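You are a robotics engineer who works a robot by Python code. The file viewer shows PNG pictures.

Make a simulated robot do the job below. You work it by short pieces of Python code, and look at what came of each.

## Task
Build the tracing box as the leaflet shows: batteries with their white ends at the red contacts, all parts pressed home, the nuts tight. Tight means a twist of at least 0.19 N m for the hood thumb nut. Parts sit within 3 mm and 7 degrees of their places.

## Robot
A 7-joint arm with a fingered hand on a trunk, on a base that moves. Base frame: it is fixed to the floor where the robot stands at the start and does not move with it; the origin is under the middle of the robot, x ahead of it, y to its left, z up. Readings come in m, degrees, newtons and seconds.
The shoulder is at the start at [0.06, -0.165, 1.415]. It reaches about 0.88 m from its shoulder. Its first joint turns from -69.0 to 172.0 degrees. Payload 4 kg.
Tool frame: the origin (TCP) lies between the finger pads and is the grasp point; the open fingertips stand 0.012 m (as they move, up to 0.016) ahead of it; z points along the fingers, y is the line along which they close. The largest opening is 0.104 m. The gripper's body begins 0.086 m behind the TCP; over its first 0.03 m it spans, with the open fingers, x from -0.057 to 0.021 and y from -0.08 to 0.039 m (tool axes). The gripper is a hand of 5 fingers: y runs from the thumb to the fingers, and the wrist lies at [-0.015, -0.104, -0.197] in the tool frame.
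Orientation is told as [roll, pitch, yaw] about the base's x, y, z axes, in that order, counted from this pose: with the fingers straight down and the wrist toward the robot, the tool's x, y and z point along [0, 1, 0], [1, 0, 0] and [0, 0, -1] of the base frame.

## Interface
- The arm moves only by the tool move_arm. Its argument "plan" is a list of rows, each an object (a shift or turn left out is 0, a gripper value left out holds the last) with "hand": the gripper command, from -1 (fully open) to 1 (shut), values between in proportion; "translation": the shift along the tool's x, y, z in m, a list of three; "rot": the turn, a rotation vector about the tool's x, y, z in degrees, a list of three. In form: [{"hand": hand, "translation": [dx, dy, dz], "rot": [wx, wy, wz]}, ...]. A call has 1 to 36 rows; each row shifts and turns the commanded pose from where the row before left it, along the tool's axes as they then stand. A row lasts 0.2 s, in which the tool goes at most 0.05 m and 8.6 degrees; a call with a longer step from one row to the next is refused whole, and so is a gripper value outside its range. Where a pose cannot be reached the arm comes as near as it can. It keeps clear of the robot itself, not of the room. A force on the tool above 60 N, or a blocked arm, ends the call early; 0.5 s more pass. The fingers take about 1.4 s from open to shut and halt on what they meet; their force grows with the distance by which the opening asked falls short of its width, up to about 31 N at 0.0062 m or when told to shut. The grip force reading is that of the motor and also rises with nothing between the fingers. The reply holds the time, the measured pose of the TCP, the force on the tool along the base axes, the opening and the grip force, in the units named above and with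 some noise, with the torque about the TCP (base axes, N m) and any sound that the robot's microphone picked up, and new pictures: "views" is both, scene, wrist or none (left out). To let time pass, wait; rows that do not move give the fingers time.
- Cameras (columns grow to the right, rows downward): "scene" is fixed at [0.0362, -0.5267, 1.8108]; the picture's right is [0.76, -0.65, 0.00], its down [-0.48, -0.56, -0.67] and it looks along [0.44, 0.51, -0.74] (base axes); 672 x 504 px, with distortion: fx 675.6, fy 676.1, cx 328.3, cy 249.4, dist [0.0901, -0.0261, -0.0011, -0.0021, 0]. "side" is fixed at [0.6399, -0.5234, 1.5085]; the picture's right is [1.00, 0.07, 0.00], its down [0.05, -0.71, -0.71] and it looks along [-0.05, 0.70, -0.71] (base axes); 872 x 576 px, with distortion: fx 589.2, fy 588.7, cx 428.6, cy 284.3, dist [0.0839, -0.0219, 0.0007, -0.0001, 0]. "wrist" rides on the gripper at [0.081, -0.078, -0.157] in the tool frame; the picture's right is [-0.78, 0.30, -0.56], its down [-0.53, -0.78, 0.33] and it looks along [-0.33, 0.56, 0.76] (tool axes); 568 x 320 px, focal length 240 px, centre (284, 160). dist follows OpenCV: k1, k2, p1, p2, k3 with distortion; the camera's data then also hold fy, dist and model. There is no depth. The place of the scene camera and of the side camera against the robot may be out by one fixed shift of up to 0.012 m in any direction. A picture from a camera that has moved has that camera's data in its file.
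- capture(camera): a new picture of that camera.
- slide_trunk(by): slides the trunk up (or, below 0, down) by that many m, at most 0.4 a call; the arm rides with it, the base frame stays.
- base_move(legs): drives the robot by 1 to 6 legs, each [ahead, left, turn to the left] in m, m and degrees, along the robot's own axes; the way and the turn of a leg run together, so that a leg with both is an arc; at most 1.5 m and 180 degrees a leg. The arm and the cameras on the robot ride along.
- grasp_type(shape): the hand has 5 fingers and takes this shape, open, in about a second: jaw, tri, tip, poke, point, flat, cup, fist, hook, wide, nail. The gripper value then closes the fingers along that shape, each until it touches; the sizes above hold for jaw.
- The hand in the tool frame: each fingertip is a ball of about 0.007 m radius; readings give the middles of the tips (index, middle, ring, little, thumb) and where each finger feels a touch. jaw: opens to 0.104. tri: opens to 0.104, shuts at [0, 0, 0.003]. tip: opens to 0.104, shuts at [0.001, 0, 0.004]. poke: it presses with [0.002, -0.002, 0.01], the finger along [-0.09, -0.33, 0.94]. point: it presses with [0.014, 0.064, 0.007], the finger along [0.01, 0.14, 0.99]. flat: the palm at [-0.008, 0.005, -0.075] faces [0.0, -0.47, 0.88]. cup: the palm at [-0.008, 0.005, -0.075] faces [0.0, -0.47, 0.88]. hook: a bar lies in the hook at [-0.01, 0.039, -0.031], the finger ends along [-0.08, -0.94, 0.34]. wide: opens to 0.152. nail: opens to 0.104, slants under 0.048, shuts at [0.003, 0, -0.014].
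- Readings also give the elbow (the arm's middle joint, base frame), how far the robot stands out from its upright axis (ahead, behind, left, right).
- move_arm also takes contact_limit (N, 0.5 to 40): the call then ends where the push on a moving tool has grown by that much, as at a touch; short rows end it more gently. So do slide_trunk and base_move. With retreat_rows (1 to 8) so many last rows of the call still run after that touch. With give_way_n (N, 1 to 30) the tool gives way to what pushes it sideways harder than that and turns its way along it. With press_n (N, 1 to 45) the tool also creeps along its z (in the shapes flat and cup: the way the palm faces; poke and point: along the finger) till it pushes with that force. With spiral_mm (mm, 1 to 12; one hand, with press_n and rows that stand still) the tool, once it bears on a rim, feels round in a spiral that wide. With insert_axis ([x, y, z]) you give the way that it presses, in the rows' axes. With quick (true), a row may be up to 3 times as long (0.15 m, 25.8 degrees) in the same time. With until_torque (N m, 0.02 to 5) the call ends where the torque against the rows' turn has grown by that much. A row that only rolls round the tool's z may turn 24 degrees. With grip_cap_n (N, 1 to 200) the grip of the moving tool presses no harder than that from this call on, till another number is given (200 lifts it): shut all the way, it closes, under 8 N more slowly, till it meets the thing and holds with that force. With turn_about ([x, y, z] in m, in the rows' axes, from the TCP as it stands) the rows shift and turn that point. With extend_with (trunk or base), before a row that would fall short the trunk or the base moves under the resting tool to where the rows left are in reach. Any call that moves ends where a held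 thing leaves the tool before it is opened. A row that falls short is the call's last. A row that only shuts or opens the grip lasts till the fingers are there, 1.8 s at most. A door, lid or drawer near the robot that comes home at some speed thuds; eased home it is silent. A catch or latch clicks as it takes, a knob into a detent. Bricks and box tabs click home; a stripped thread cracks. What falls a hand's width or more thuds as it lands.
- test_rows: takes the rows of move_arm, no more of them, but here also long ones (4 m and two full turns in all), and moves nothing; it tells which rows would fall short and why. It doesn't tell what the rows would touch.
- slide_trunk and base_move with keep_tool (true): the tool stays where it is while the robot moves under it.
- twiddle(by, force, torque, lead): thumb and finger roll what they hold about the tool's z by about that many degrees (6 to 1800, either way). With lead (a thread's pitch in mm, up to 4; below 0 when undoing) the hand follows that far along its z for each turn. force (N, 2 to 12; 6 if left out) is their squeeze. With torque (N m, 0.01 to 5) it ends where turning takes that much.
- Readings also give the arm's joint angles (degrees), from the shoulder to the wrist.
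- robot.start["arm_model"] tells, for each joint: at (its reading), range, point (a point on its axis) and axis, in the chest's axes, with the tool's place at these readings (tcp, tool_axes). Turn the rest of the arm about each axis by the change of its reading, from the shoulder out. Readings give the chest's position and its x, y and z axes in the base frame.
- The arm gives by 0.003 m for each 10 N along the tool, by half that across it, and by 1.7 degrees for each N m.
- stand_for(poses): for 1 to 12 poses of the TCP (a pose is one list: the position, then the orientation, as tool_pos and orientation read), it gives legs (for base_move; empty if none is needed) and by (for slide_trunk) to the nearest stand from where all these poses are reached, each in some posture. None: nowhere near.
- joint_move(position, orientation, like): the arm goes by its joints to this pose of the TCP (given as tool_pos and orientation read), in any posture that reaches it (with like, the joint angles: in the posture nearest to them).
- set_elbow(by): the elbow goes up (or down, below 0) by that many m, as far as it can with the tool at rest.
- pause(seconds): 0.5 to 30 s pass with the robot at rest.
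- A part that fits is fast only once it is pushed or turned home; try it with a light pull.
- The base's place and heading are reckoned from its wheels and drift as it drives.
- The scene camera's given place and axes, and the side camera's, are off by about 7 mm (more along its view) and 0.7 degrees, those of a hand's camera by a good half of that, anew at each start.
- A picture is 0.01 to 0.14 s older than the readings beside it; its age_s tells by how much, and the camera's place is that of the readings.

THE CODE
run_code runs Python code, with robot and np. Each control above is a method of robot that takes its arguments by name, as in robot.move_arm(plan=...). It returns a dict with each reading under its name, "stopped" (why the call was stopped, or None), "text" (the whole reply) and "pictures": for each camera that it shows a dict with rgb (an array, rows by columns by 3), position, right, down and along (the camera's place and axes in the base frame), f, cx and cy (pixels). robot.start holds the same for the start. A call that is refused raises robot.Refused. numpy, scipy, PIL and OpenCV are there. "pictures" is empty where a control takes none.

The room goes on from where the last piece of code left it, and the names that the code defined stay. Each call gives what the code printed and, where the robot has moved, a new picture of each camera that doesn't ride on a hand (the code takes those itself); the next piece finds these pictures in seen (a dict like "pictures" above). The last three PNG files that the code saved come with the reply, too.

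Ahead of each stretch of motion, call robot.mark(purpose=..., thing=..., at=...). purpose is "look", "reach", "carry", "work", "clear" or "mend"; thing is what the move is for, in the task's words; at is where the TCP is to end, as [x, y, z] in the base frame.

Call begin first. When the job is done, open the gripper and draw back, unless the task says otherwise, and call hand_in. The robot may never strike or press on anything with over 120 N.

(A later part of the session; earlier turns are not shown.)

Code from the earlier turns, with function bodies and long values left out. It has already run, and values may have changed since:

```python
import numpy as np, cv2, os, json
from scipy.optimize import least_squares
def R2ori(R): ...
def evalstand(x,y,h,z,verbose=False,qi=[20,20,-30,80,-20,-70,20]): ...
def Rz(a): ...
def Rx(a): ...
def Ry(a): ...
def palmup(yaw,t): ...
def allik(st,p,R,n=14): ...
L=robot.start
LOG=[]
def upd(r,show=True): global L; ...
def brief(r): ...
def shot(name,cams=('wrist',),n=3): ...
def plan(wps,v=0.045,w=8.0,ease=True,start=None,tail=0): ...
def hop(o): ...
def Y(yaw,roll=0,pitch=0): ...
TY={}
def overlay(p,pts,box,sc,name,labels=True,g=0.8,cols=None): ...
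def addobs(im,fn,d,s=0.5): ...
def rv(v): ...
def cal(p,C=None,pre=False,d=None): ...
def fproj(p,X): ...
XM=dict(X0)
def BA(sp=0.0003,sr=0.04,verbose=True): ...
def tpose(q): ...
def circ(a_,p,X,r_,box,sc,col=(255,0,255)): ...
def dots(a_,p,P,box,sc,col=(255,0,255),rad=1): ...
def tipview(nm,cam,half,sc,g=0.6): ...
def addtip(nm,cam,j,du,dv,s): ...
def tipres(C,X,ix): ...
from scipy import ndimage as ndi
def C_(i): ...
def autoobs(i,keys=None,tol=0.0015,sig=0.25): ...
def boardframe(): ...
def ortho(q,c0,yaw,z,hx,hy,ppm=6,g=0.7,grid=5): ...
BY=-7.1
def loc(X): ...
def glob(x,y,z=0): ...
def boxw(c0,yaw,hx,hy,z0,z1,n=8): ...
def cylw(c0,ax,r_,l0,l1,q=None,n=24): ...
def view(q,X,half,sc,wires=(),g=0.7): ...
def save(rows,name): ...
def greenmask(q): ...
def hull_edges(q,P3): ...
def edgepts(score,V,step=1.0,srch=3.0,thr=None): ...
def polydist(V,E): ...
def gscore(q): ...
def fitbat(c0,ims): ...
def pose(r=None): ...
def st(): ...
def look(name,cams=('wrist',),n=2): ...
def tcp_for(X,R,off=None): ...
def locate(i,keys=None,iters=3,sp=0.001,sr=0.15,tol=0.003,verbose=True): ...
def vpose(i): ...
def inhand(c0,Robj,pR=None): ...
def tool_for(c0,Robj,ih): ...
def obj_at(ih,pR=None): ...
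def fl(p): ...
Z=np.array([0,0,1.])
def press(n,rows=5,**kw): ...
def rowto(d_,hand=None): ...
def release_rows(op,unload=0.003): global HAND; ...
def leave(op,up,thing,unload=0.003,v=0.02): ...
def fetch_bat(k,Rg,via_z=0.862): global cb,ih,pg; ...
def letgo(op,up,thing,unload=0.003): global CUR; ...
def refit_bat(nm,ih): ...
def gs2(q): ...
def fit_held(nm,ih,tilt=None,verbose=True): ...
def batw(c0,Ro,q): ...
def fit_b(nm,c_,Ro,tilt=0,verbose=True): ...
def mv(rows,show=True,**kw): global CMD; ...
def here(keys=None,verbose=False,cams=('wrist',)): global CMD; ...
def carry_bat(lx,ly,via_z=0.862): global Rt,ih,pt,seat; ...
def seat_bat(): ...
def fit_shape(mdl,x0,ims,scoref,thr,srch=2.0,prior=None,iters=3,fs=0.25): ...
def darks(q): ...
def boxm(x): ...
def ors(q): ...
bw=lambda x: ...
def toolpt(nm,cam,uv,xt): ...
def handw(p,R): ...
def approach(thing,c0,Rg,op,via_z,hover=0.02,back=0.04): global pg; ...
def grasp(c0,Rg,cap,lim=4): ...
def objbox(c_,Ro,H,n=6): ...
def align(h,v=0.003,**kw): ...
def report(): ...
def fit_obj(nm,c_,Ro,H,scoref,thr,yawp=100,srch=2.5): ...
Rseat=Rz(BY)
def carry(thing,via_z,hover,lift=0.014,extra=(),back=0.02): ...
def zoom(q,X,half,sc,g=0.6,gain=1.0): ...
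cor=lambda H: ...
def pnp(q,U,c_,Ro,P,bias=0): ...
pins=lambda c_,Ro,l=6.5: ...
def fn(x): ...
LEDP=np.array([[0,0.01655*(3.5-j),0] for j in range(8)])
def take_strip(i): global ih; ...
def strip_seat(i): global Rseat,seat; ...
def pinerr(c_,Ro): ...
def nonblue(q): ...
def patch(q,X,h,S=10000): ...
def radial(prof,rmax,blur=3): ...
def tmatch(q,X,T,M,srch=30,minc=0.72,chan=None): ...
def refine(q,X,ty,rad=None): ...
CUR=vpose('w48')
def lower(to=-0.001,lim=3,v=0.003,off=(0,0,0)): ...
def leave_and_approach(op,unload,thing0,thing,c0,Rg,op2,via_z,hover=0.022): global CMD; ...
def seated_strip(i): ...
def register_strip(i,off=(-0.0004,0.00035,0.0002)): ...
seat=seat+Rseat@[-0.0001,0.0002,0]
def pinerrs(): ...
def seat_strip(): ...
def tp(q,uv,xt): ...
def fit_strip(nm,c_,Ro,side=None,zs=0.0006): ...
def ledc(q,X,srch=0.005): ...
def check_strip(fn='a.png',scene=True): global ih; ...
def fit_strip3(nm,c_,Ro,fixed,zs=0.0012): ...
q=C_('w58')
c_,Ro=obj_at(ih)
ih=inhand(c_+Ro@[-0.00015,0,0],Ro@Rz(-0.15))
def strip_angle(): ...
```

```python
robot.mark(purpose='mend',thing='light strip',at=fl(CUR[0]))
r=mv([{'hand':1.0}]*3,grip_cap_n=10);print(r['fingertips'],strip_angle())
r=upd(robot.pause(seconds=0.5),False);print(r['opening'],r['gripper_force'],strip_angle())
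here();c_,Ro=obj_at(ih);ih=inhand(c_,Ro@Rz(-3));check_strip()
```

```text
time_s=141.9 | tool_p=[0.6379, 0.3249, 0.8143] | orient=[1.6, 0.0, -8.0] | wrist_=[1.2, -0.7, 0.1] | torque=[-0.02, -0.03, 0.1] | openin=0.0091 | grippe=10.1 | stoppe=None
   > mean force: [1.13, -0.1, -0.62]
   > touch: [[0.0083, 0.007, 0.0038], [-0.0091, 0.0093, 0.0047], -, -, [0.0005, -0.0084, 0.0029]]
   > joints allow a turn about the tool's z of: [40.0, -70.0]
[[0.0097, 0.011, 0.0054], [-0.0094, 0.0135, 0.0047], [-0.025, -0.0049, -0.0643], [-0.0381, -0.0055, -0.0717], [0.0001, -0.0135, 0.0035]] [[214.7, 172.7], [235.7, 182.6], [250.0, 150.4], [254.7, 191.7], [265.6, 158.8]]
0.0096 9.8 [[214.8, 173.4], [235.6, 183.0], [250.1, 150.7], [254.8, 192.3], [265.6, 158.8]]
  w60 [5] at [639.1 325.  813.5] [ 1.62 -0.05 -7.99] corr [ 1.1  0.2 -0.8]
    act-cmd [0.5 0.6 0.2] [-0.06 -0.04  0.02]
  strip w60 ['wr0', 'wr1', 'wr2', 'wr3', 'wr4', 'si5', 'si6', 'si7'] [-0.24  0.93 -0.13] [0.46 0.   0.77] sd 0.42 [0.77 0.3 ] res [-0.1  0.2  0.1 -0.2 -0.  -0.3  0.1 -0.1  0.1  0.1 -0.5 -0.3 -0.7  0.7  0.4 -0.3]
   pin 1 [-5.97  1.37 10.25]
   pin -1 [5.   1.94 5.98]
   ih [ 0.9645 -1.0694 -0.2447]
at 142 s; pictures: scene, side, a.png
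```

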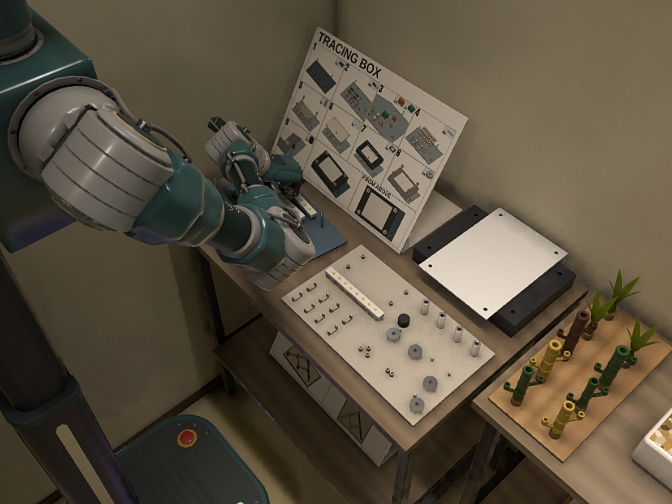

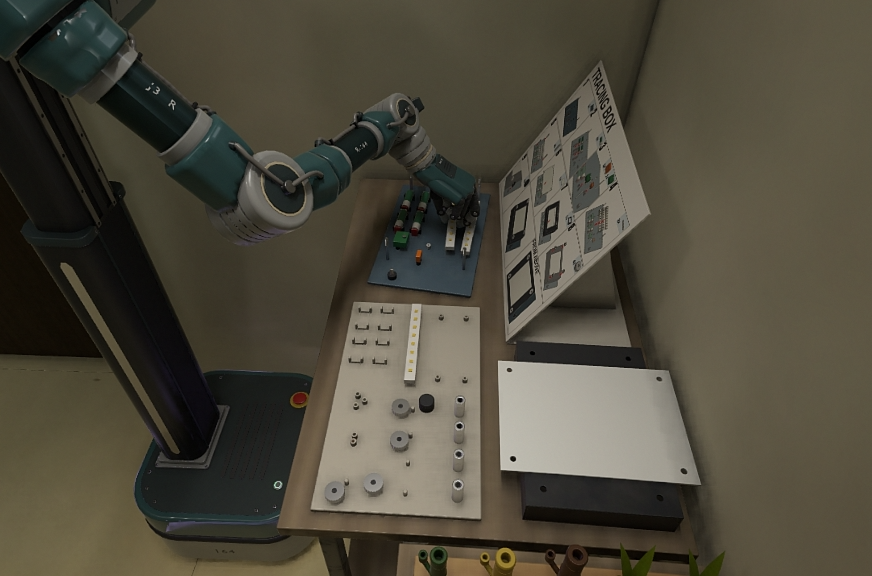

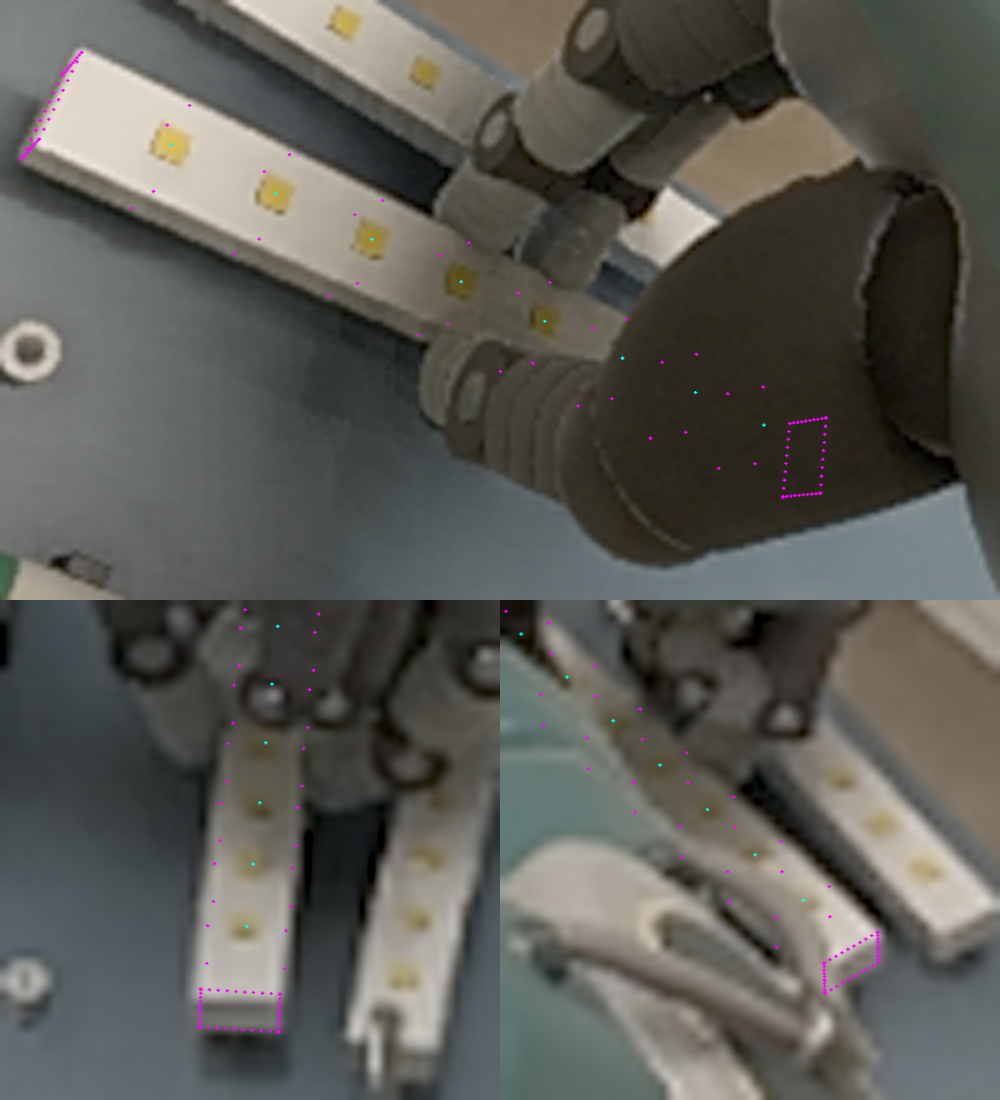

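```python
p,R=CUR
r=mv(plan([(p+Z*0.005,R,None,0.003)],start=CUR,ease=False,tail=2));print(r['fingertips'],strip_angle())
for i in range(2):
    r=upd(robot.pause(seconds=0.5),False);print(r['opening'],r['gripper_force'],strip_angle())
here();c_,Ro=obj_at(ih);ih=inhand(c_,Ro@Rz(-3));check_strip()
```

```text
time_s=143.4 | tool_p=[0.6383, 0.3241, 0.8194] | orient=[1.5, 0.0, -8.1] | wrist_=[0.5, -0.4, -0.1] | torque=[-0.02, 0.02, 0.01] | openin=0.0098 | grippe=9.7 | stoppe=None
   > mean force: [-0.06, 0.24, -0.07]
   > touch: [[0.0086, 0.0083, 0.0042], [-0.0079, 0.006, 0.0032], -, -, [0.0018, -0.0094, 0.0032]]
   > joints allow a turn about the tool's z of: [40.0, -70.0]
[[0.0085, 0.0116, 0.0034], [-0.0085, 0.0109, 0.0029], [-0.025, -0.0049, -0.0643], [-0.0381, -0.0055, -0.0717], [0.0029, -0.0131, 0.0029]] [[219.4, 160.4], [237.8, 173.9], [246.2, 151.1], [255.0, 186.6], [262.0, 160.3]]
0.0098 10.2 [[218.8, 162.6], [237.7, 175.3], [246.6, 151.3], [255.4, 187.4], [262.3, 160.5]]
0.0096 10.3 [[217.3, 165.6], [236.8, 177.4], [246.7, 151.2], [255.0, 189.0], [262.3, 160.7]]
  w61 [5] at [638.6 324.7 819.2] [ 1.63 -0.03 -8.15] corr [ 0.5 -0.2 -0.7]
    act-cmd [0.  0.3 0.8] [-0.05 -0.03 -0.13]
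  strip w61 ['wr0', 'wr1', 'wr2', 'wr3', 'wr4', 'si5', 'si6', 'si7'] [-0.01  0.52 -0.22] [-2.12  0.   -4.27] sd 0.39 [0.6  0.28] res [ 0.2  0.1 -0.3 -0.2  0.   0.1  0.1 -0.2  0.1  0.2 -0.1 -0.4 -0.4 -0.2  0.4  0.3]
   pin 1 [ 1.32  1.19 13.48]
   pin -1 [-3.23  1.27 13.63]
   ih [ 1.4816 -1.1034 -0.0324]
at 144 s; pictures: scene, side, a.png
```

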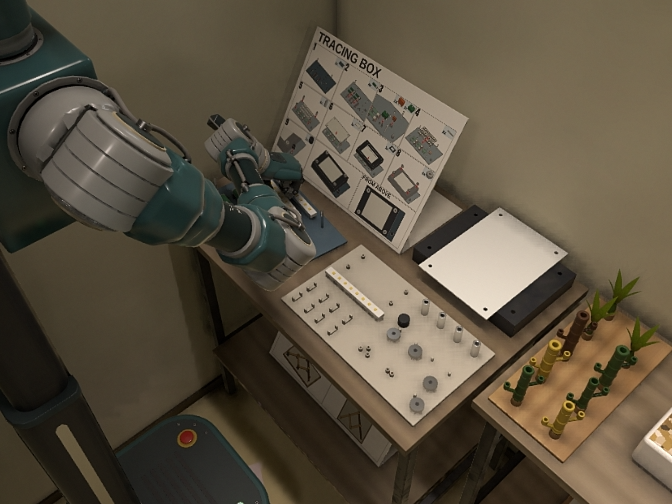

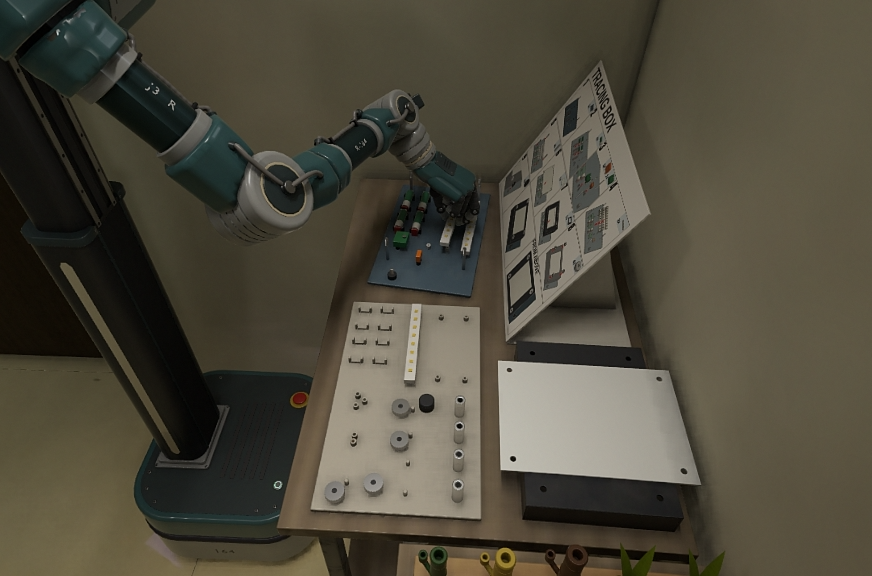

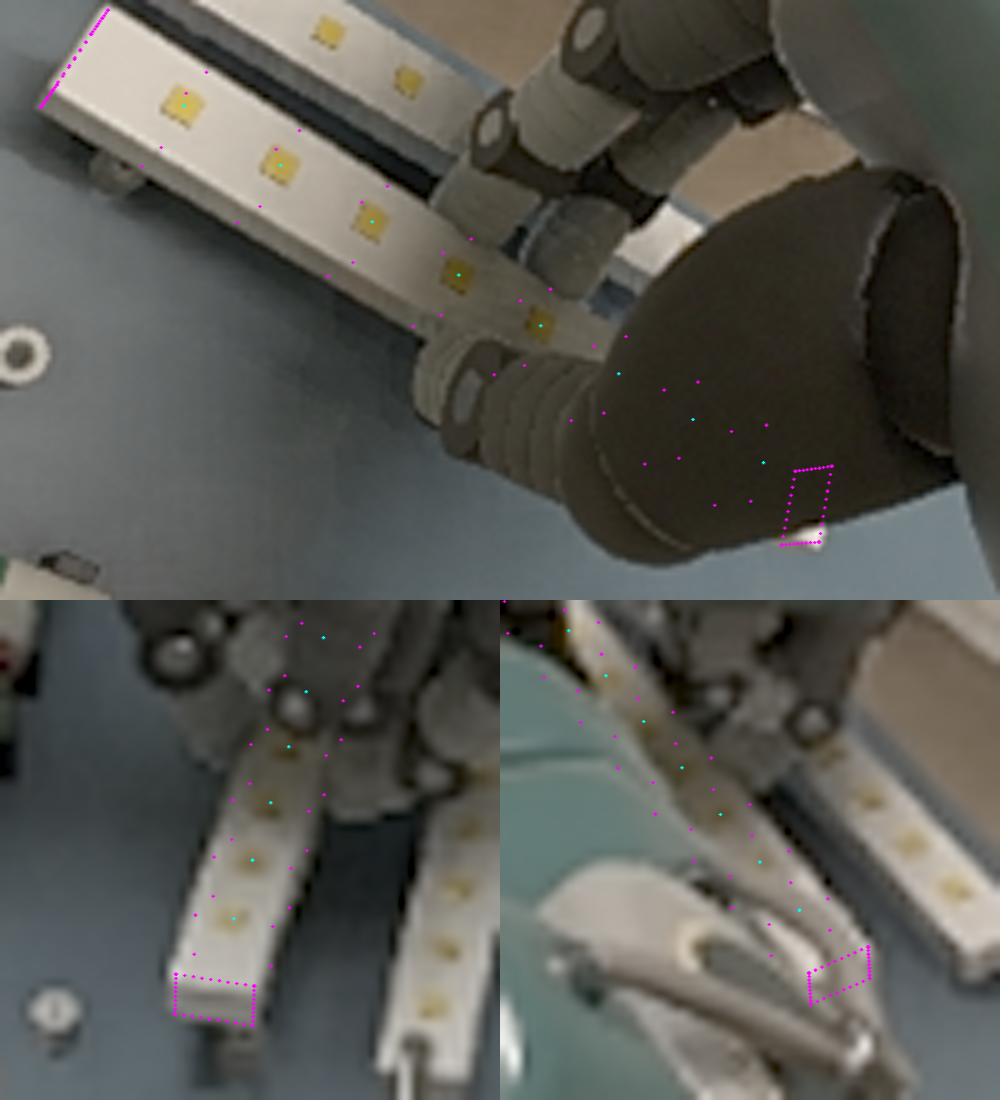

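```python
def led0():
    q=robot.capture(camera='wrist')['pictures']['wrist'];A=q['rgb'].astype(np.float32);s_=((A[...,0]+A[...,1])/2-A[...,2])
    w_=np.clip(s_[150:190,205:228]-45,0,None);c_=np.array(ndi.center_of_mass(w_))[::-1]+[205,150];return np.round(c_,2)
for i in range(6):
    r=upd(robot.pause(seconds=0.5),False);print(r['time_s'],r['opening'],r['gripper_force'],led0(),r['fingertips'][0],r['fingertips'][1],r['fingertips'][4])
```

```text
144.9 0.0096 9.9 [217.38 165.5 ] [0.009, 0.012, 0.0052] [-0.0082, 0.0124, 0.0039] [0.0005, -0.014, 0.0038]
145.4 0.0096 9.9 [216.64 168.26] [0.009, 0.012, 0.0052] [-0.0088, 0.0123, 0.0038] [0.0004, -0.0132, 0.003]
146.0 0.0096 10.3 [216.54 168.5 ] [0.009, 0.012, 0.0052] [-0.0088, 0.0123, 0.0038] [0.0004, -0.0132, 0.003]
146.5 0.0096 10.5 [216.53 168.51] [0.009, 0.012, 0.0052] [-0.0088, 0.0123, 0.0038] [0.0004, -0.0132, 0.003]
147.0 0.0096 9.9 [216.54 168.5 ] [0.009, 0.012, 0.0052] [-0.0088, 0.0123, 0.0038] [0.0004, -0.0132, 0.003]
147.5 0.0096 10.1 [216.52 168.51] [0.009, 0.012, 0.0052] [-0.0088, 0.0123, 0.0038] [0.0004, -0.0132, 0.003]
at 147 s; pictures: scene, side
```

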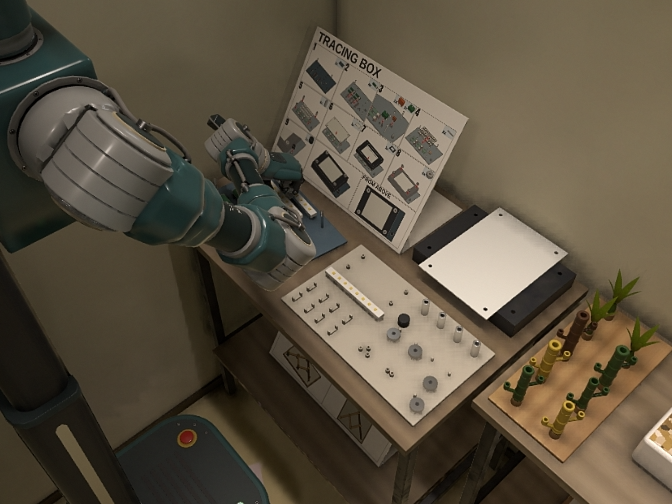

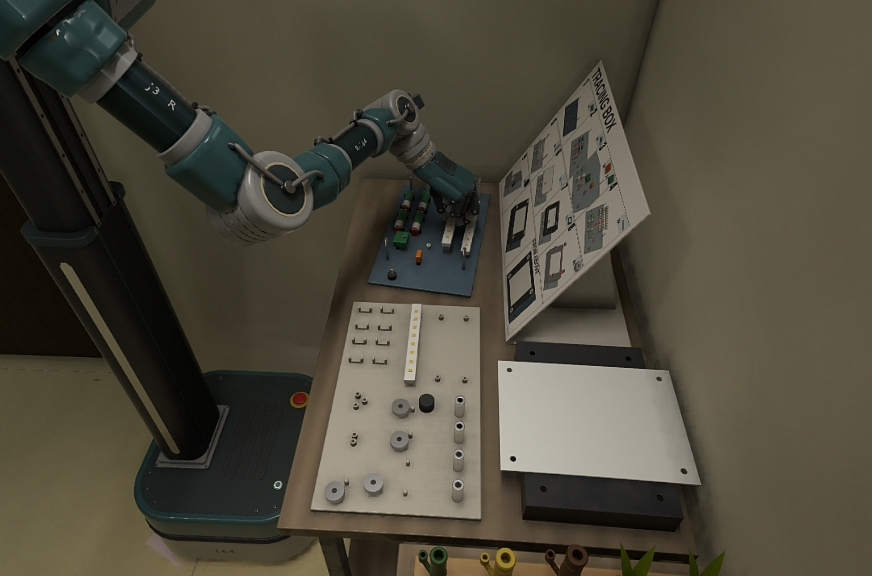

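```python
here(); check_strip(); print(pinerrs()); print(led0(), CUR[0], R2ori(CUR[1]))
```

```text
w62 [5] at [638.6 324.7 819.1] [ 1.64 -0.03 -8.16] corr [ 0.5 -0.2 -0.8]
    act-cmd [0.  0.2 0.8] [-0.04 -0.03 -0.14]
  strip w62 ['wr0', 'wr1', 'wr2', 'wr3', 'wr4', 'si5', 'si6', 'si7'] [ 0.18 -0.52 -0.15] [0.29 0.   2.57] sd 0.4 [0.65 0.28] res [ 0.   0.   0.2 -0.  -0.4 -0.2 -0.   0.1  0.1  0.1 -0.5  0.4 -0.5 -0.3  0.5  0. ]
   pin 1 [-1.19  0.73 13.59]
   pin -1 [-0.38  0.74 13.1 ]
   ih [ 0.9556 -0.933   0.1035]
[[-1.1911  0.7347 13.5918]
 [-0.3827  0.7384 13.104 ]]
[216.53 168.51] [0.6386 0.3247 0.8191] [ 1.6423 -0.0319 -8.1585]
at 147 s; pictures: a.png
```

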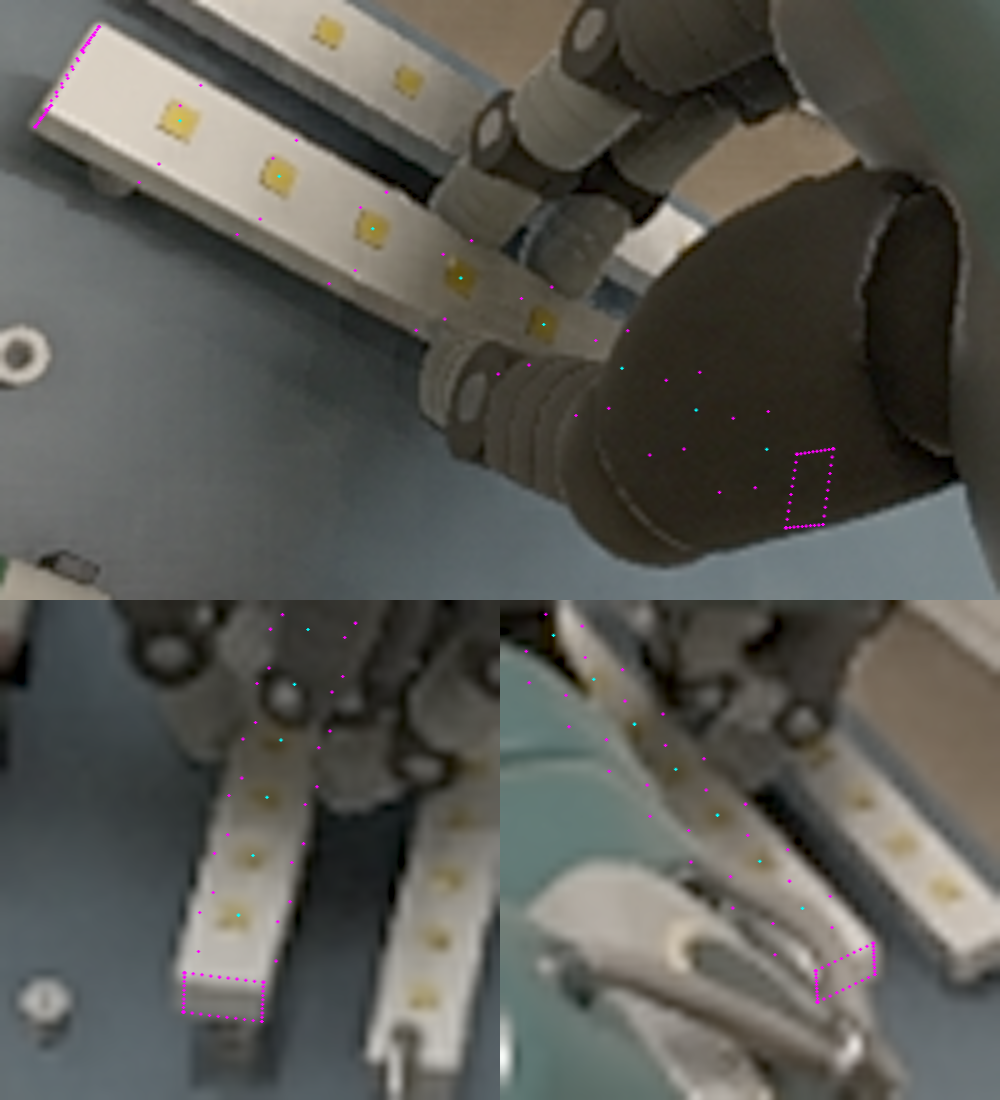

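```python
robot.mark(purpose='carry',thing='light strip',at=fl(tool_for(seat,Rseat,ih)[0]))
align(0.009); print(led0()); check_strip()
```

```text
time_s=148.3 | tool_p=[0.6401, 0.323, 0.8142] | orient=[1.4, -0.4, -8.6] | wrist_=[-0.1, -1.0, 0.1] | torque=[0.0, -0.04, -0.01] | openin=0.0089 | grippe=9.8 | stoppe=None
   > touch: [[0.0089, 0.0065, 0.0041], [-0.009, 0.0084, 0.0046], -, -, [0.0002, -0.009, 0.0036]]
   > joints allow a turn about the tool's z of: [40.0, -70.0]
  w63 [6] at [640.3 324.  814.7] [ 1.46 -0.42 -8.6 ] corr [ 0.4 -0.2 -0.3]
    act-cmd [1.  0.4 0.7] [-0.04 -0.35 -0.2 ]
  err [1.   0.26 8.91] [-0.   -0.32 -0.06]
[216.54 170.1 ]
  strip w63 ['wr0', 'wr1', 'wr2', 'wr3', 'wr4', 'si5', 'si6', 'si7'] [ 0.35 -0.22  0.08] [1.66 0.   2.22] sd 0.42 [0.73 0.29] res [-0.2 -0.  -0.   0.1  0.3 -0.4  0.3 -0.2  0.4 -0.2 -0.7  0.3 -0.3  0.5  0.1 -0.2]
   pin 1 [-0.85  0.45 10.76]
   pin -1 [3.71 0.58 7.24]
   ih [ 0.7486 -0.5784  0.0192]
at 148 s; pictures: scene, side, a.png
```

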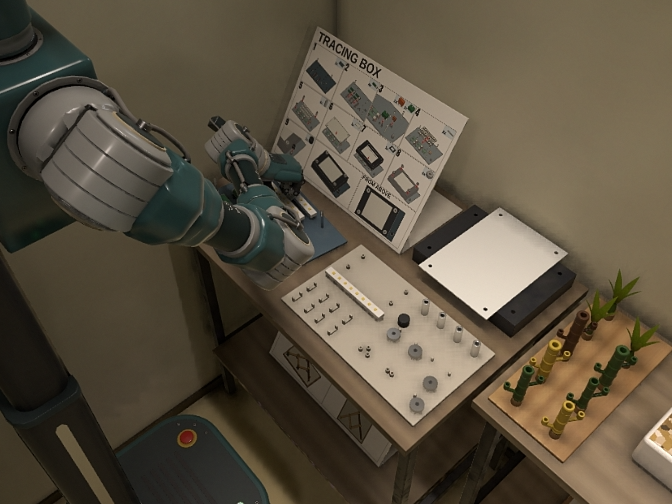

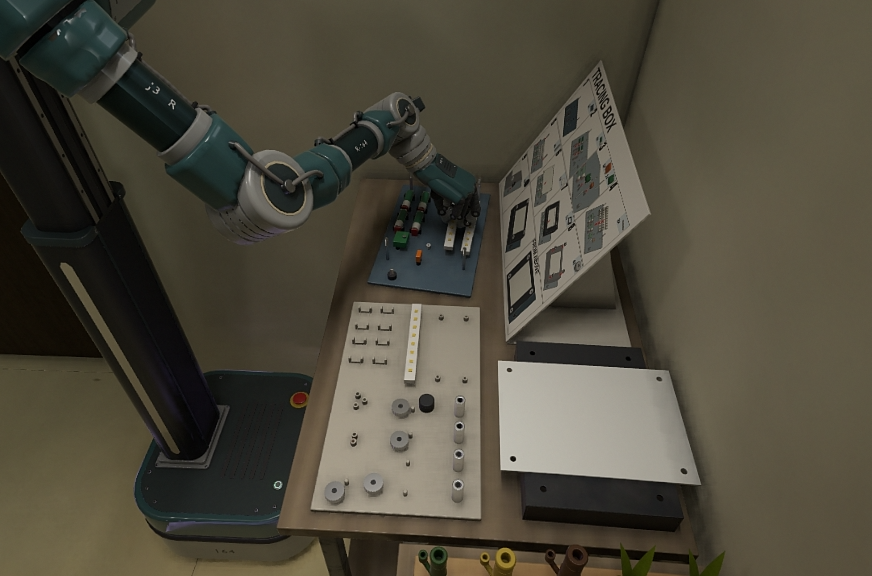

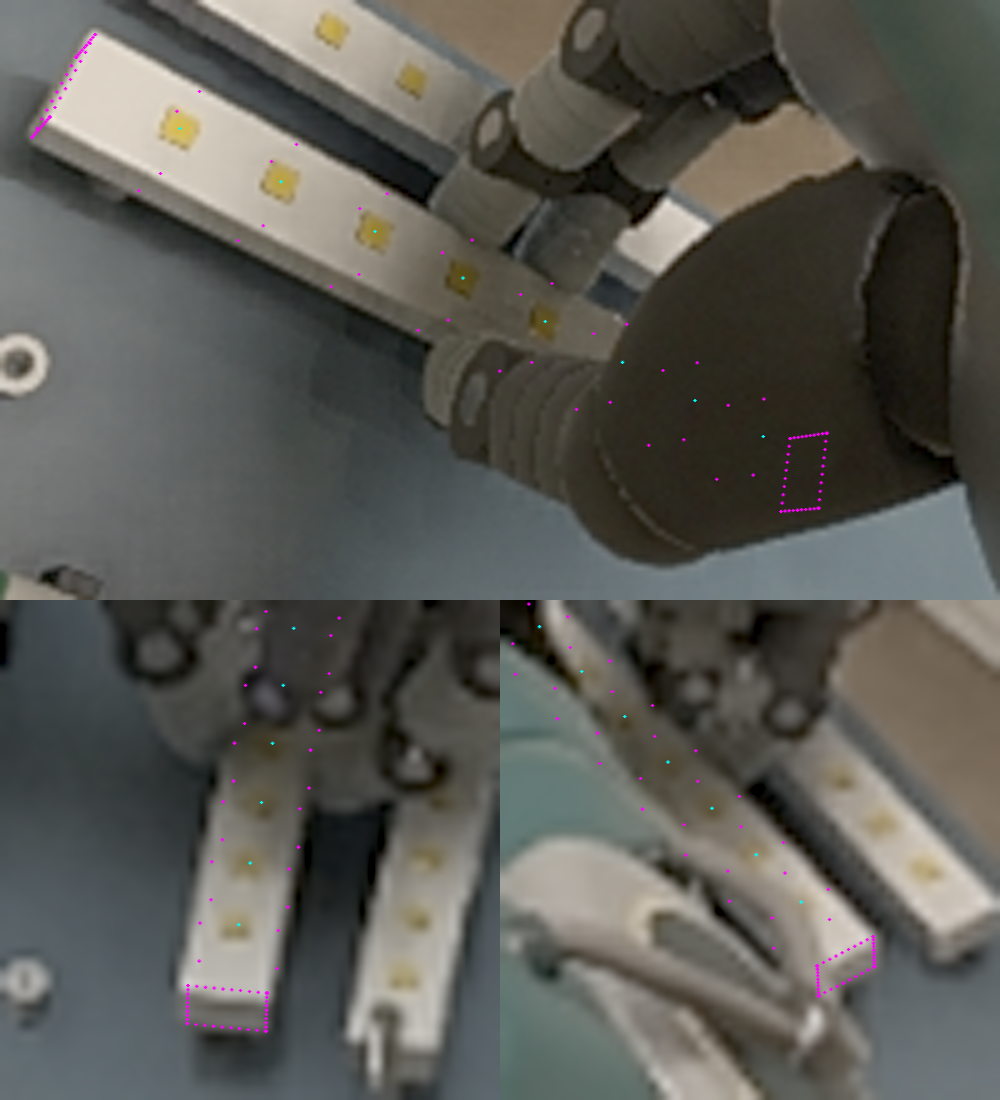

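```python
print(L.keys())
for r in LOG[-26:]:
    t=r.get('fingertips')
    print(r.get('time_s'), r.get('opening_m',r.get('opening')), [ (k,v) for k,v in r.items() if k.startswith('grip')], np.round(np.array(t)[[0,1,4]]*1000,1).tolist() if t is not None else None, r.get('stopped'))
print(L['text'])
```

```text
dict_keys(['stopped', 'text', 'time_s', 'tool_pos', 'orientation', 'wrist_force', 'torque', 'opening', 'gripper_force', 'shape', 'fingertips', 'touch', 'joint angles', 'elbow', "joints allow a turn about the tool's z of", 'trunk travel left (down, up)', 'robot x, y, heading', 'stands out', 'chest position', 'chest axes', 'pictures'])
124.0 0.0123 [('gripper_force', 22.3)] [[8.9, 11.5, 3.3], [-9.0, 11.9, 2.6], [0.4, -12.5, 2.9]] None
125.9 0.0213 [('gripper_force', 0.0)] [[8.8, 19.0, 3.7], [-9.0, 18.0, 4.0], [0.1, -18.9, 2.9]] None
128.4 0.0232 [('gripper_force', 0.1)] [[9.1, 19.9, 4.7], [-8.8, 19.5, 3.9], [-0.6, -21.1, 3.1]] None
129.9 0.0232 [('gripper_force', 0.0)] [[9.1, 19.9, 4.7], [-8.8, 19.5, 3.9], [-0.6, -21.1, 3.1]] None
131.4 0.0081 [('gripper_force', 20.2)] [[10.4, 11.8, 4.4], [-9.0, 12.3, 2.9], [-0.5, -12.4, 2.8]] None
134.4 0.0089 [('gripper_force', 19.9)] [[11.2, 11.4, 3.2], [-9.0, 12.3, 2.9], [-0.5, -12.4, 2.8]] None
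135.2 0.0089 [('gripper_force', 19.8)] [[9.5, 11.6, 3.9], [-9.0, 12.3, 2.9], [-0.5, -12.4, 2.8]] None
136.9 0.008 [('gripper_force', 20.2)] [[8.7, 11.4, 5.0], [-8.5, 10.6, 3.7], [0.7, -13.4, 3.1]] stopped in row 4: the force on the tool changed by as much as was asked; the commanded pose now lies on the row's line, as far along as the tool got
138.1 0.0081 [('gripper_force', 20.0)] [[9.2, 10.7, 4.1], [-9.0, 13.0, 3.5], [-0.8, -13.4, 2.7]] None
138.8 0.0091 [('gripper_force', 20.5)] [[8.8, 9.7, 4.2], [-7.4, 12.8, 4.5], [-2.4, -13.1, 3.7]] None
139.3 0.0093 [('gripper_force', 20.0)] [[8.8, 9.7, 4.2], [-8.0, 13.2, 3.3], [-2.4, -13.1, 3.7]] None
139.8 0.0096 [('gripper_force', 19.6)] [[8.1, 11.5, 4.5], [-8.0, 13.1, 2.8], [-2.4, -13.1, 3.7]] None
140.3 0.0087 [('gripper_force', 20.4)] [[9.3, 10.8, 4.0], [-8.0, 13.5, 3.9], [-1.5, -12.9, 3.3]] None
140.8 0.0087 [('gripper_force', 19.8)] [[9.3, 10.8, 4.0], [-8.0, 13.5, 3.9], [-1.5, -12.9, 3.3]] None
141.9 0.0091 [('gripper_force', 10.1)] [[9.7, 11.0, 5.4], [-9.4, 13.5, 4.7], [0.1, -13.5, 3.5]] None
142.4 0.0096 [('gripper_force', 9.8)] [[8.3, 10.8, 4.8], [-7.0, 13.6, 3.6], [0.1, -13.5, 3.5]] None
143.4 0.0098 [('gripper_force', 9.7)] [[8.5, 11.6, 3.4], [-8.5, 10.9, 2.9], [2.9, -13.1, 2.9]] None
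143.9 0.0098 [('gripper_force', 10.2)] [[9.0, 12.0, 5.2], [-8.2, 12.4, 3.9], [1.9, -14.4, 3.4]] None
144.4 0.0096 [('gripper_force', 10.3)] [[9.0, 12.0, 5.2], [-8.2, 12.4, 3.9], [0.5, -14.0, 3.8]] None
144.9 0.0096 [('gripper_force', 9.9)] [[9.0, 12.0, 5.2], [-8.2, 12.4, 3.9], [0.5, -14.0, 3.8]] None
145.4 0.0096 [('gripper_force', 9.9)] [[9.0, 12.0, 5.2], [-8.8, 12.3, 3.8], [0.4, -13.2, 3.0]] None
146.0 0.0096 [('gripper_force', 10.3)] [[9.0, 12.0, 5.2], [-8.8, 12.3, 3.8], [0.4, -13.2, 3.0]] None
146.5 0.0096 [('gripper_force', 10.5)] [[9.0, 12.0, 5.2], [-8.8, 12.3, 3.8], [0.4, -13.2, 3.0]] None
147.0 0.0096 [('gripper_force', 9.9)] [[9.0, 12.0, 5.2], [-8.8, 12.3, 3.8], [0.4, -13.2, 3.0]] None
147.5 0.0096 [('gripper_force', 10.1)] [[9.0, 12.0, 5.2], [-8.8, 12.3, 3.8], [0.4, -13.2, 3.0]] None
148.3 0.0089 [('gripper_force', 9.8)] [[9.0, 12.0, 5.2], [-9.4, 13.0, 4.0], [-1.4, -14.2, 3.0]] None
time_s: 148.3
tool_pos: [0.6401, 0.323, 0.8142]
orientation: [1.4, -0.4, -8.6]
wrist_force: [-0.1, -1.0, 0.1]
torque: [0.0, -0.04, -0.01]
opening: 0.0089
gripper_force: 9.8
shape: tri
fingertips: [[0.009, 0.012, 0.0052], [-0.0094, 0.013, 0.004], [-0.025, -0.0049, -0.0643], [-0.0381, -0.0055, -0.0717], [-0.0014, -0.0142, 0.003]]
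touch: [[0.0089, 0.0065, 0.0041], [-0.009, 0.0084, 0.0046], -, -, [0.0002, -0.009, 0.0036]]
joint angles: [34.8, 0.6, -76.4, 72.7, -3.4, -75.7, 85.3]
elbow: [0.4079, 0.0307, 1.0669]
joints allow a turn about the tool's z of: [40.0, -70.0]
trunk travel left (down, up): [-0.84, 0.07]
robot x, y, heading: [0.1471, 0.1738, 0.4]
stands out: [0.544, 0.24, 0.24, 0.24]
chest position: [0.1511, 0.1774, 1.3453]
chest axes: [[1.0, 0.004, -0.0022], [-0.004, 1.0, 0.0005], [0.0022, -0.0005, 1.0]]
at 148 s; pictures: none, as the robot has not moved
```

```python
c_,Ro=obj_at(ih); Ro=Ro@Rx(-0.6); ih=inhand(c_,Ro)
align(0.0087,v=0.004); print(led0()); check_strip(); print(pinerrs())
```

```text
time_s=148.9 | tool_p=[0.6388, 0.3235, 0.8144] | orient=[0.3, -0.1, -10.8] | wrist_=[-0.3, 0.1, -0.1] | torque=[0.01, -0.02, 0.0] | openin=0.0094 | grippe=9.7 | stoppe=None
   > touch: [[0.0091, 0.0066, 0.0033], [-0.0096, 0.0079, 0.004], -, -, [0.0001, -0.0091, 0.0038]]
   > joints allow a turn about the tool's z of: [40.0, -80.0]
  w64 [6] at [638.6 324.4 814.1] [  0.34  -0.18 -10.79] corr [-0.1  0.6 -0.2]
    act-cmd [0.7 0.6 0.4] [-0.06 -0.38 -0.22]
  err [-0.36  0.23  8.39] [-0.02 -0.03 -0.02]
[215.78 170.9 ]
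  strip w64 ['wr0', 'wr1', 'wr2', 'wr3', 'wr4', 'si5', 'si6', 'si7'] [-0.38  0.28  0.21] [0.63 0.   0.57] sd 0.41 [0.72 0.28] res [-0.1 -0.2  0.2  0.3 -0.1 -0.1  0.2 -0.2  0.1 -0.1  0.2  0.1 -0.2  0.4  0.1 -0.3]
   pin 1 [-1.3   0.68  9.25]
   pin -1 [-0.15  0.69  7.96]
   ih [ 1.0088 -0.9749 -0.1922]
[[-1.3018  0.6819  9.2505]
 [-0.1497  0.6944  7.9646]]
at 149 s; pictures: scene, side, a.png
```

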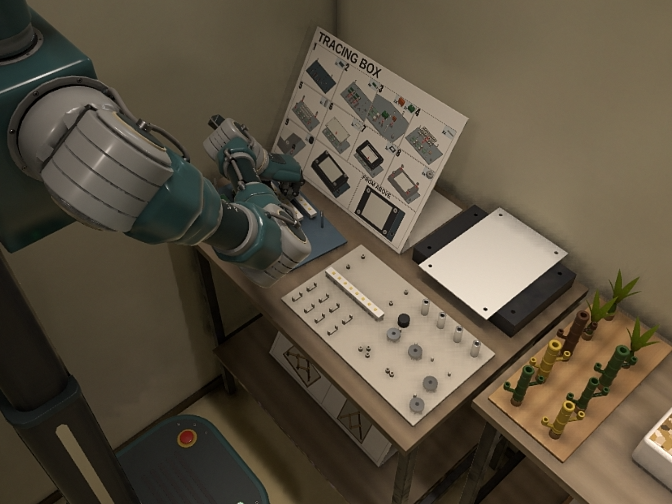

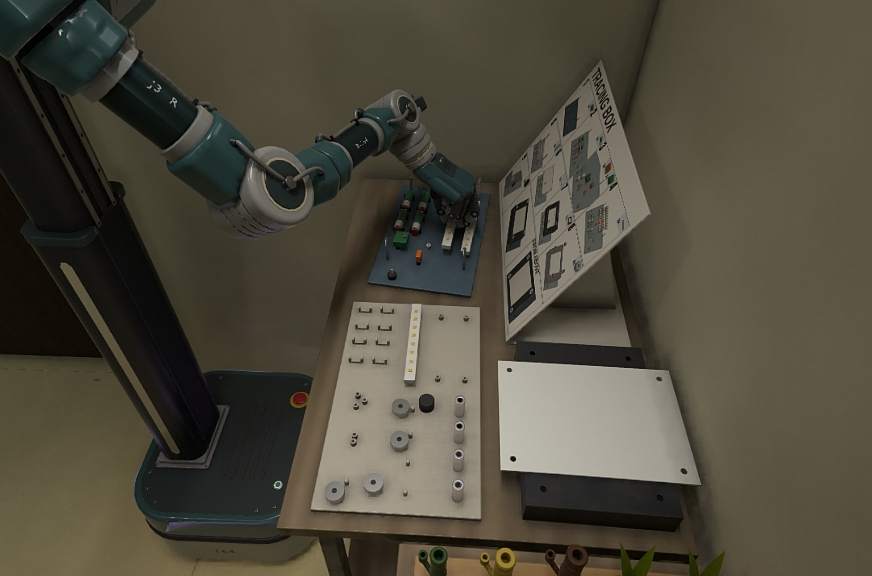

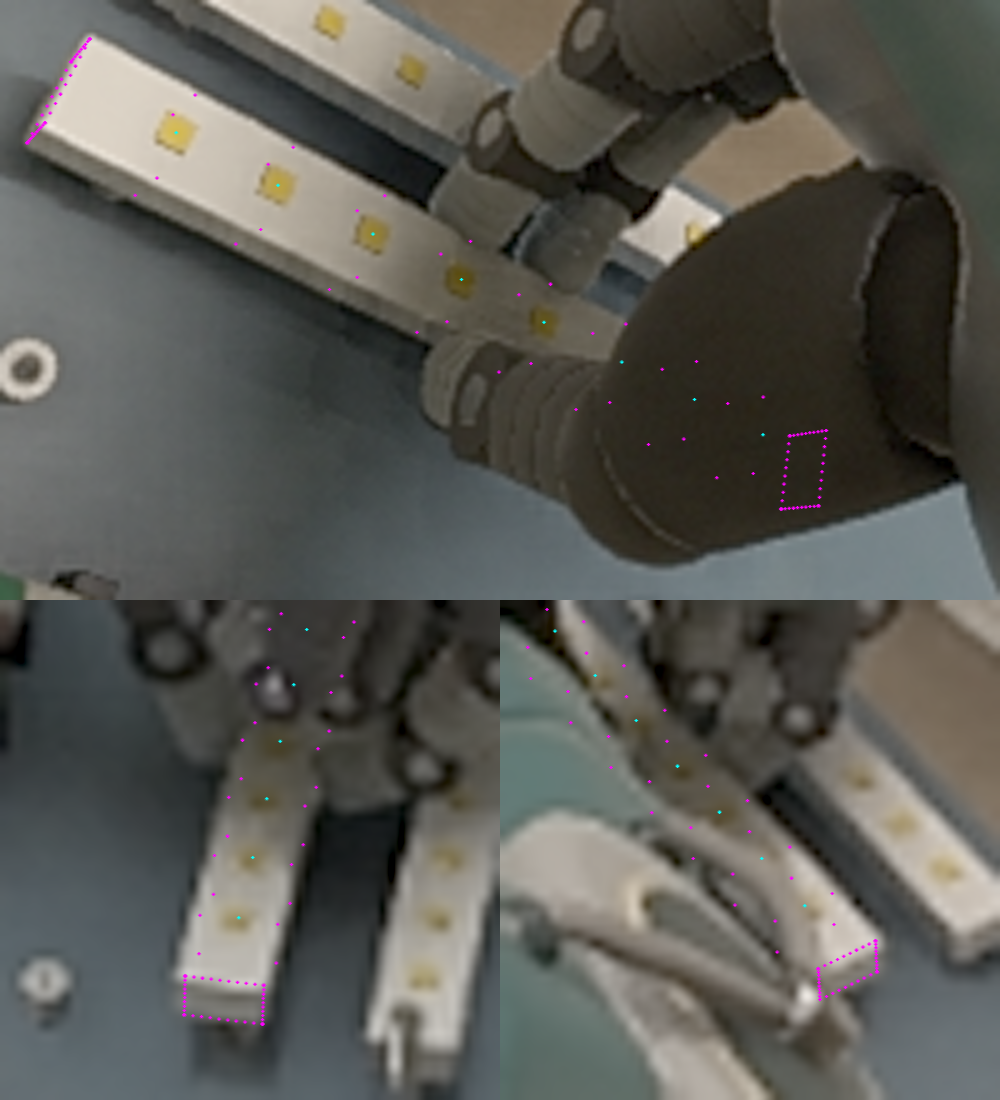

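```python
nm,e_=lower(lim=3); print(led0()); check_strip(); print(pinerrs())
```

```text
time_s=150.1 | tool_p=[0.6396, 0.3218, 0.8125] | orient=[-0.4, 0.5, -11.3] | wrist_=[-0.3, -1.0, -0.5] | torque=[0.02, 0.04, -0.02] | openin=0.0096 | grippe=9.6 | stoppe=stopped in row 3: the force on the tool changed by as much as was asked; the commanded pose now lies on the row's line, as far along as the tool got
   > touch: [[0.009, 0.0073, 0.0039], [-0.0097, 0.0069, 0.0029], -, -, [-0.0005, -0.009, 0.0032]]
   > joints allow a turn about the tool's z of: [30.0, -80.0]
   > stopped in row 3: the force on the tool changed by as much as was asked; the commanded pose now lies on the row's line, as far along as the tool got
  w65 [6] at [639.4 323.6 811.4] [ -0.36   0.42 -11.36] corr [-0.2  0.1 -0.2]
    cmd reset
  err [ 0.2  -0.17  5.92] [ 0.04  0.61 -0.02]
[216.13 171.34]
  strip w65 ['wr0', 'wr1', 'wr2', 'wr3', 'wr4', 'si5', 'si6', 'si7'] [-0.2  -0.18  0.07] [0.32 0.   0.17] sd 0.42 [0.73 0.29] res [-0.6  0.2  0.6 -0.3  0.2 -0.2  0.2  0.   0.3  0.  -0.8  0.   0.5  0.5 -0.6  0. ]
   pin 1 [-0.32 -0.27  6.29]
   pin -1 [-0.02 -0.27  5.7 ]
   ih [ 0.811  -1.1594 -0.2579]
[[-0.3212 -0.2727  6.2914]
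 [-0.0226 -0.2709  5.696 ]]
at 150 s; pictures: scene, side, a.png
```

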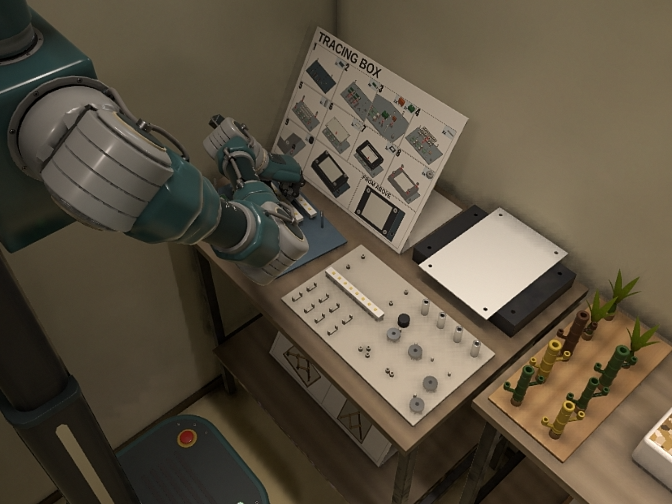

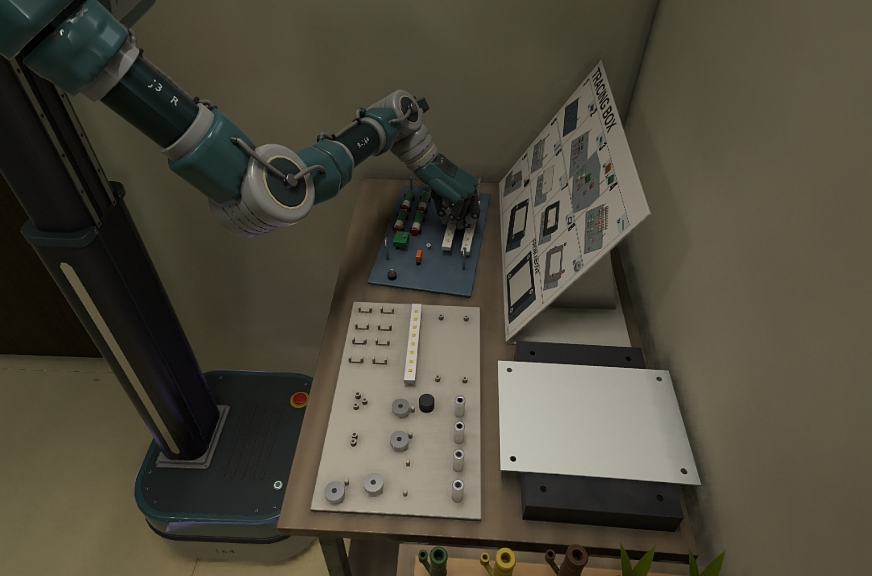

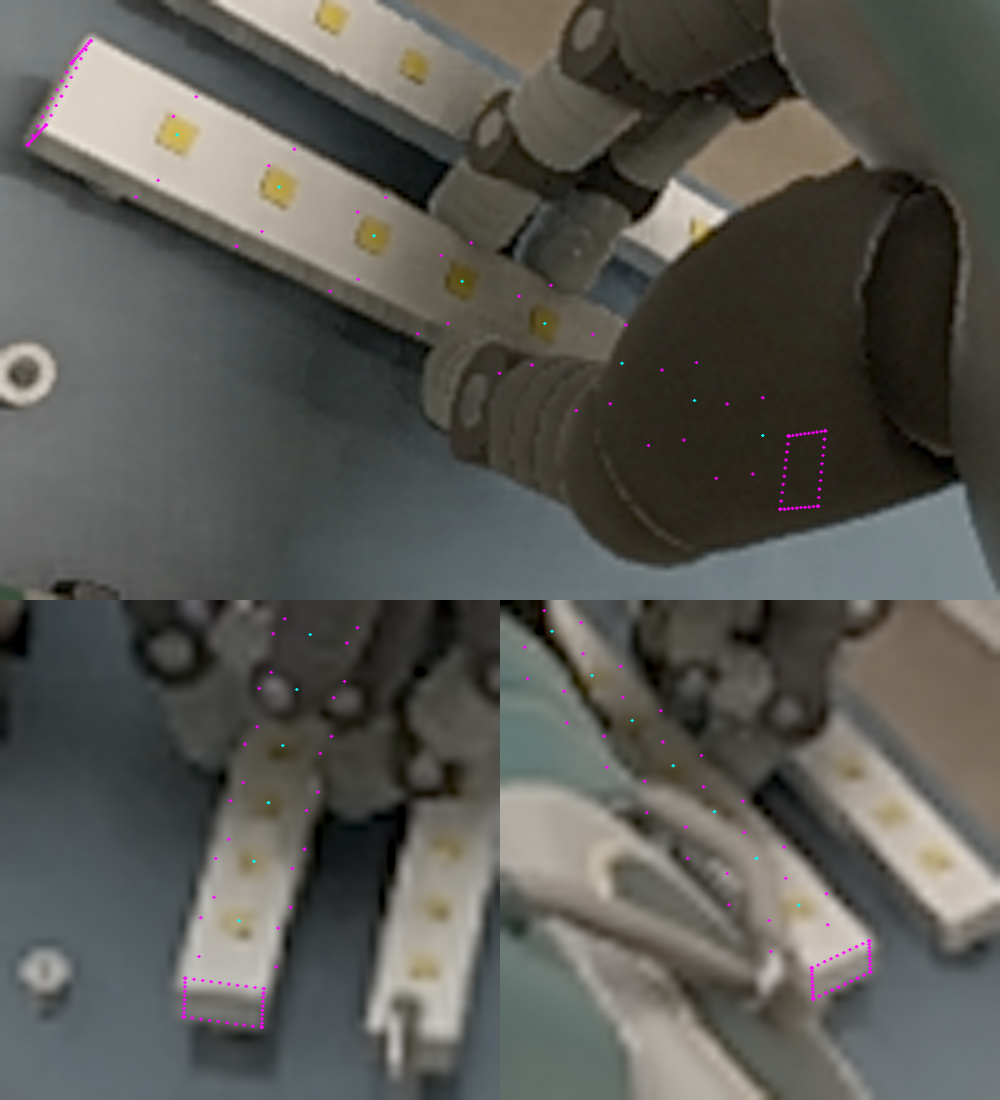

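```python
robot.mark(purpose='work',thing='light strip',at=fl(tool_for(seat,Rseat,ih)[0]))
r=press(7,3)
nm,e_=report();check_strip();pe=pinerrs()
if np.abs(pe[:,:2]).max()<1.2:
    r=press(20,8,grip_cap_n=22);nm,e_=report();check_strip();print('snap' in r['text'])
```

```text
time_s=151.0 | tool_p=[0.6384, 0.324, 0.8104] | orient=[-0.3, 0.2, -11.2] | wrist_=[-1.2, -0.5, 7.0] | torque=[0.0, -0.05, -0.02] | openin=0.0092 | grippe=10.1 | stoppe=None
   > mean force: [-0.88, -0.9, 4.58]
   > touch: [[0.0087, 0.0059, 0.0047], [-0.0093, 0.008, 0.0029], -, -, [0.0003, -0.0088, 0.0036]]
   > joints allow a turn about the tool's z of: [30.0, -80.0]
  w66 [5] at [639.9 323.8 809.9] [ -0.21   0.22 -11.27] corr [ 0.8  0.1 -0.5]
    cmd reset
  err [ 0.46 -0.05  4.46] [0.46 0.34 0.24]
  strip w66 ['wr0', 'wr1', 'wr2', 'wr3', 'wr4', 'si5', 'si6', 'si7'] [-0.05  0.02  0.83] [-0.47  0.   -0.09] sd 0.41 [0.72 0.29] res [-0.4 -0.1  0.1 -0.   0.2 -0.   0.4  0.1  0.5 -0.1 -0.   0.5 -0.   0.4 -0.1 -0.1]
   pin 1 [ 0.16 -0.05  5.23]
   pin -1 [ 0.47 -0.05  5.35]
   ih [ 0.822  -1.2039 -1.0923]
time_s=152.8 | tool_p=[0.6411, 0.3243, 0.8065] | orient=[-0.1, -0.4, -11.1] | wrist_=[-2.4, -2.6, 19.1] | torque=[-0.15, -0.21, 0.01] | openin=0.0093 | grippe=21.9 | stoppe=None
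   > mean force: [-2.7, -1.89, 16.17]
   > touch: [[0.0105, 0.0053, 0.0045], [-0.0086, 0.0136, 0.0015], -, -, [-0.0008, -0.0099, 0.0028]]
   > joints allow a turn about the tool's z of: [30.0, -80.0]
  w67 [6] at [640.8 324.7 806.6] [ -0.08  -0.49 -11.25] corr [0.1 0.2 0.1]
    cmd reset
  err [1.14 0.88 1.96] [-0.02 -0.32  0.17]
  strip w67 ['wr0', 'wr1', 'wr2', 'wr3', 'wr4', 'si5', 'si6', 'si7'] [-1.29 -0.43  0.75] [-0.43  0.   -0.08] sd 0.41 [0.71 0.28] res [-0.3  0.3  0.4 -0.4 -0.2 -0.   0.1 -0.1  0.   0.  -0.6  0.4  0.2  0.1 -0.2  0. ]
   pin 1 [-0.14  0.33  2.28]
   pin -1 [0.03 0.33 3.14]
   ih [ 0.2919 -2.4533 -1.8476]
False
at 153 s; pictures: scene, side, a.png
```

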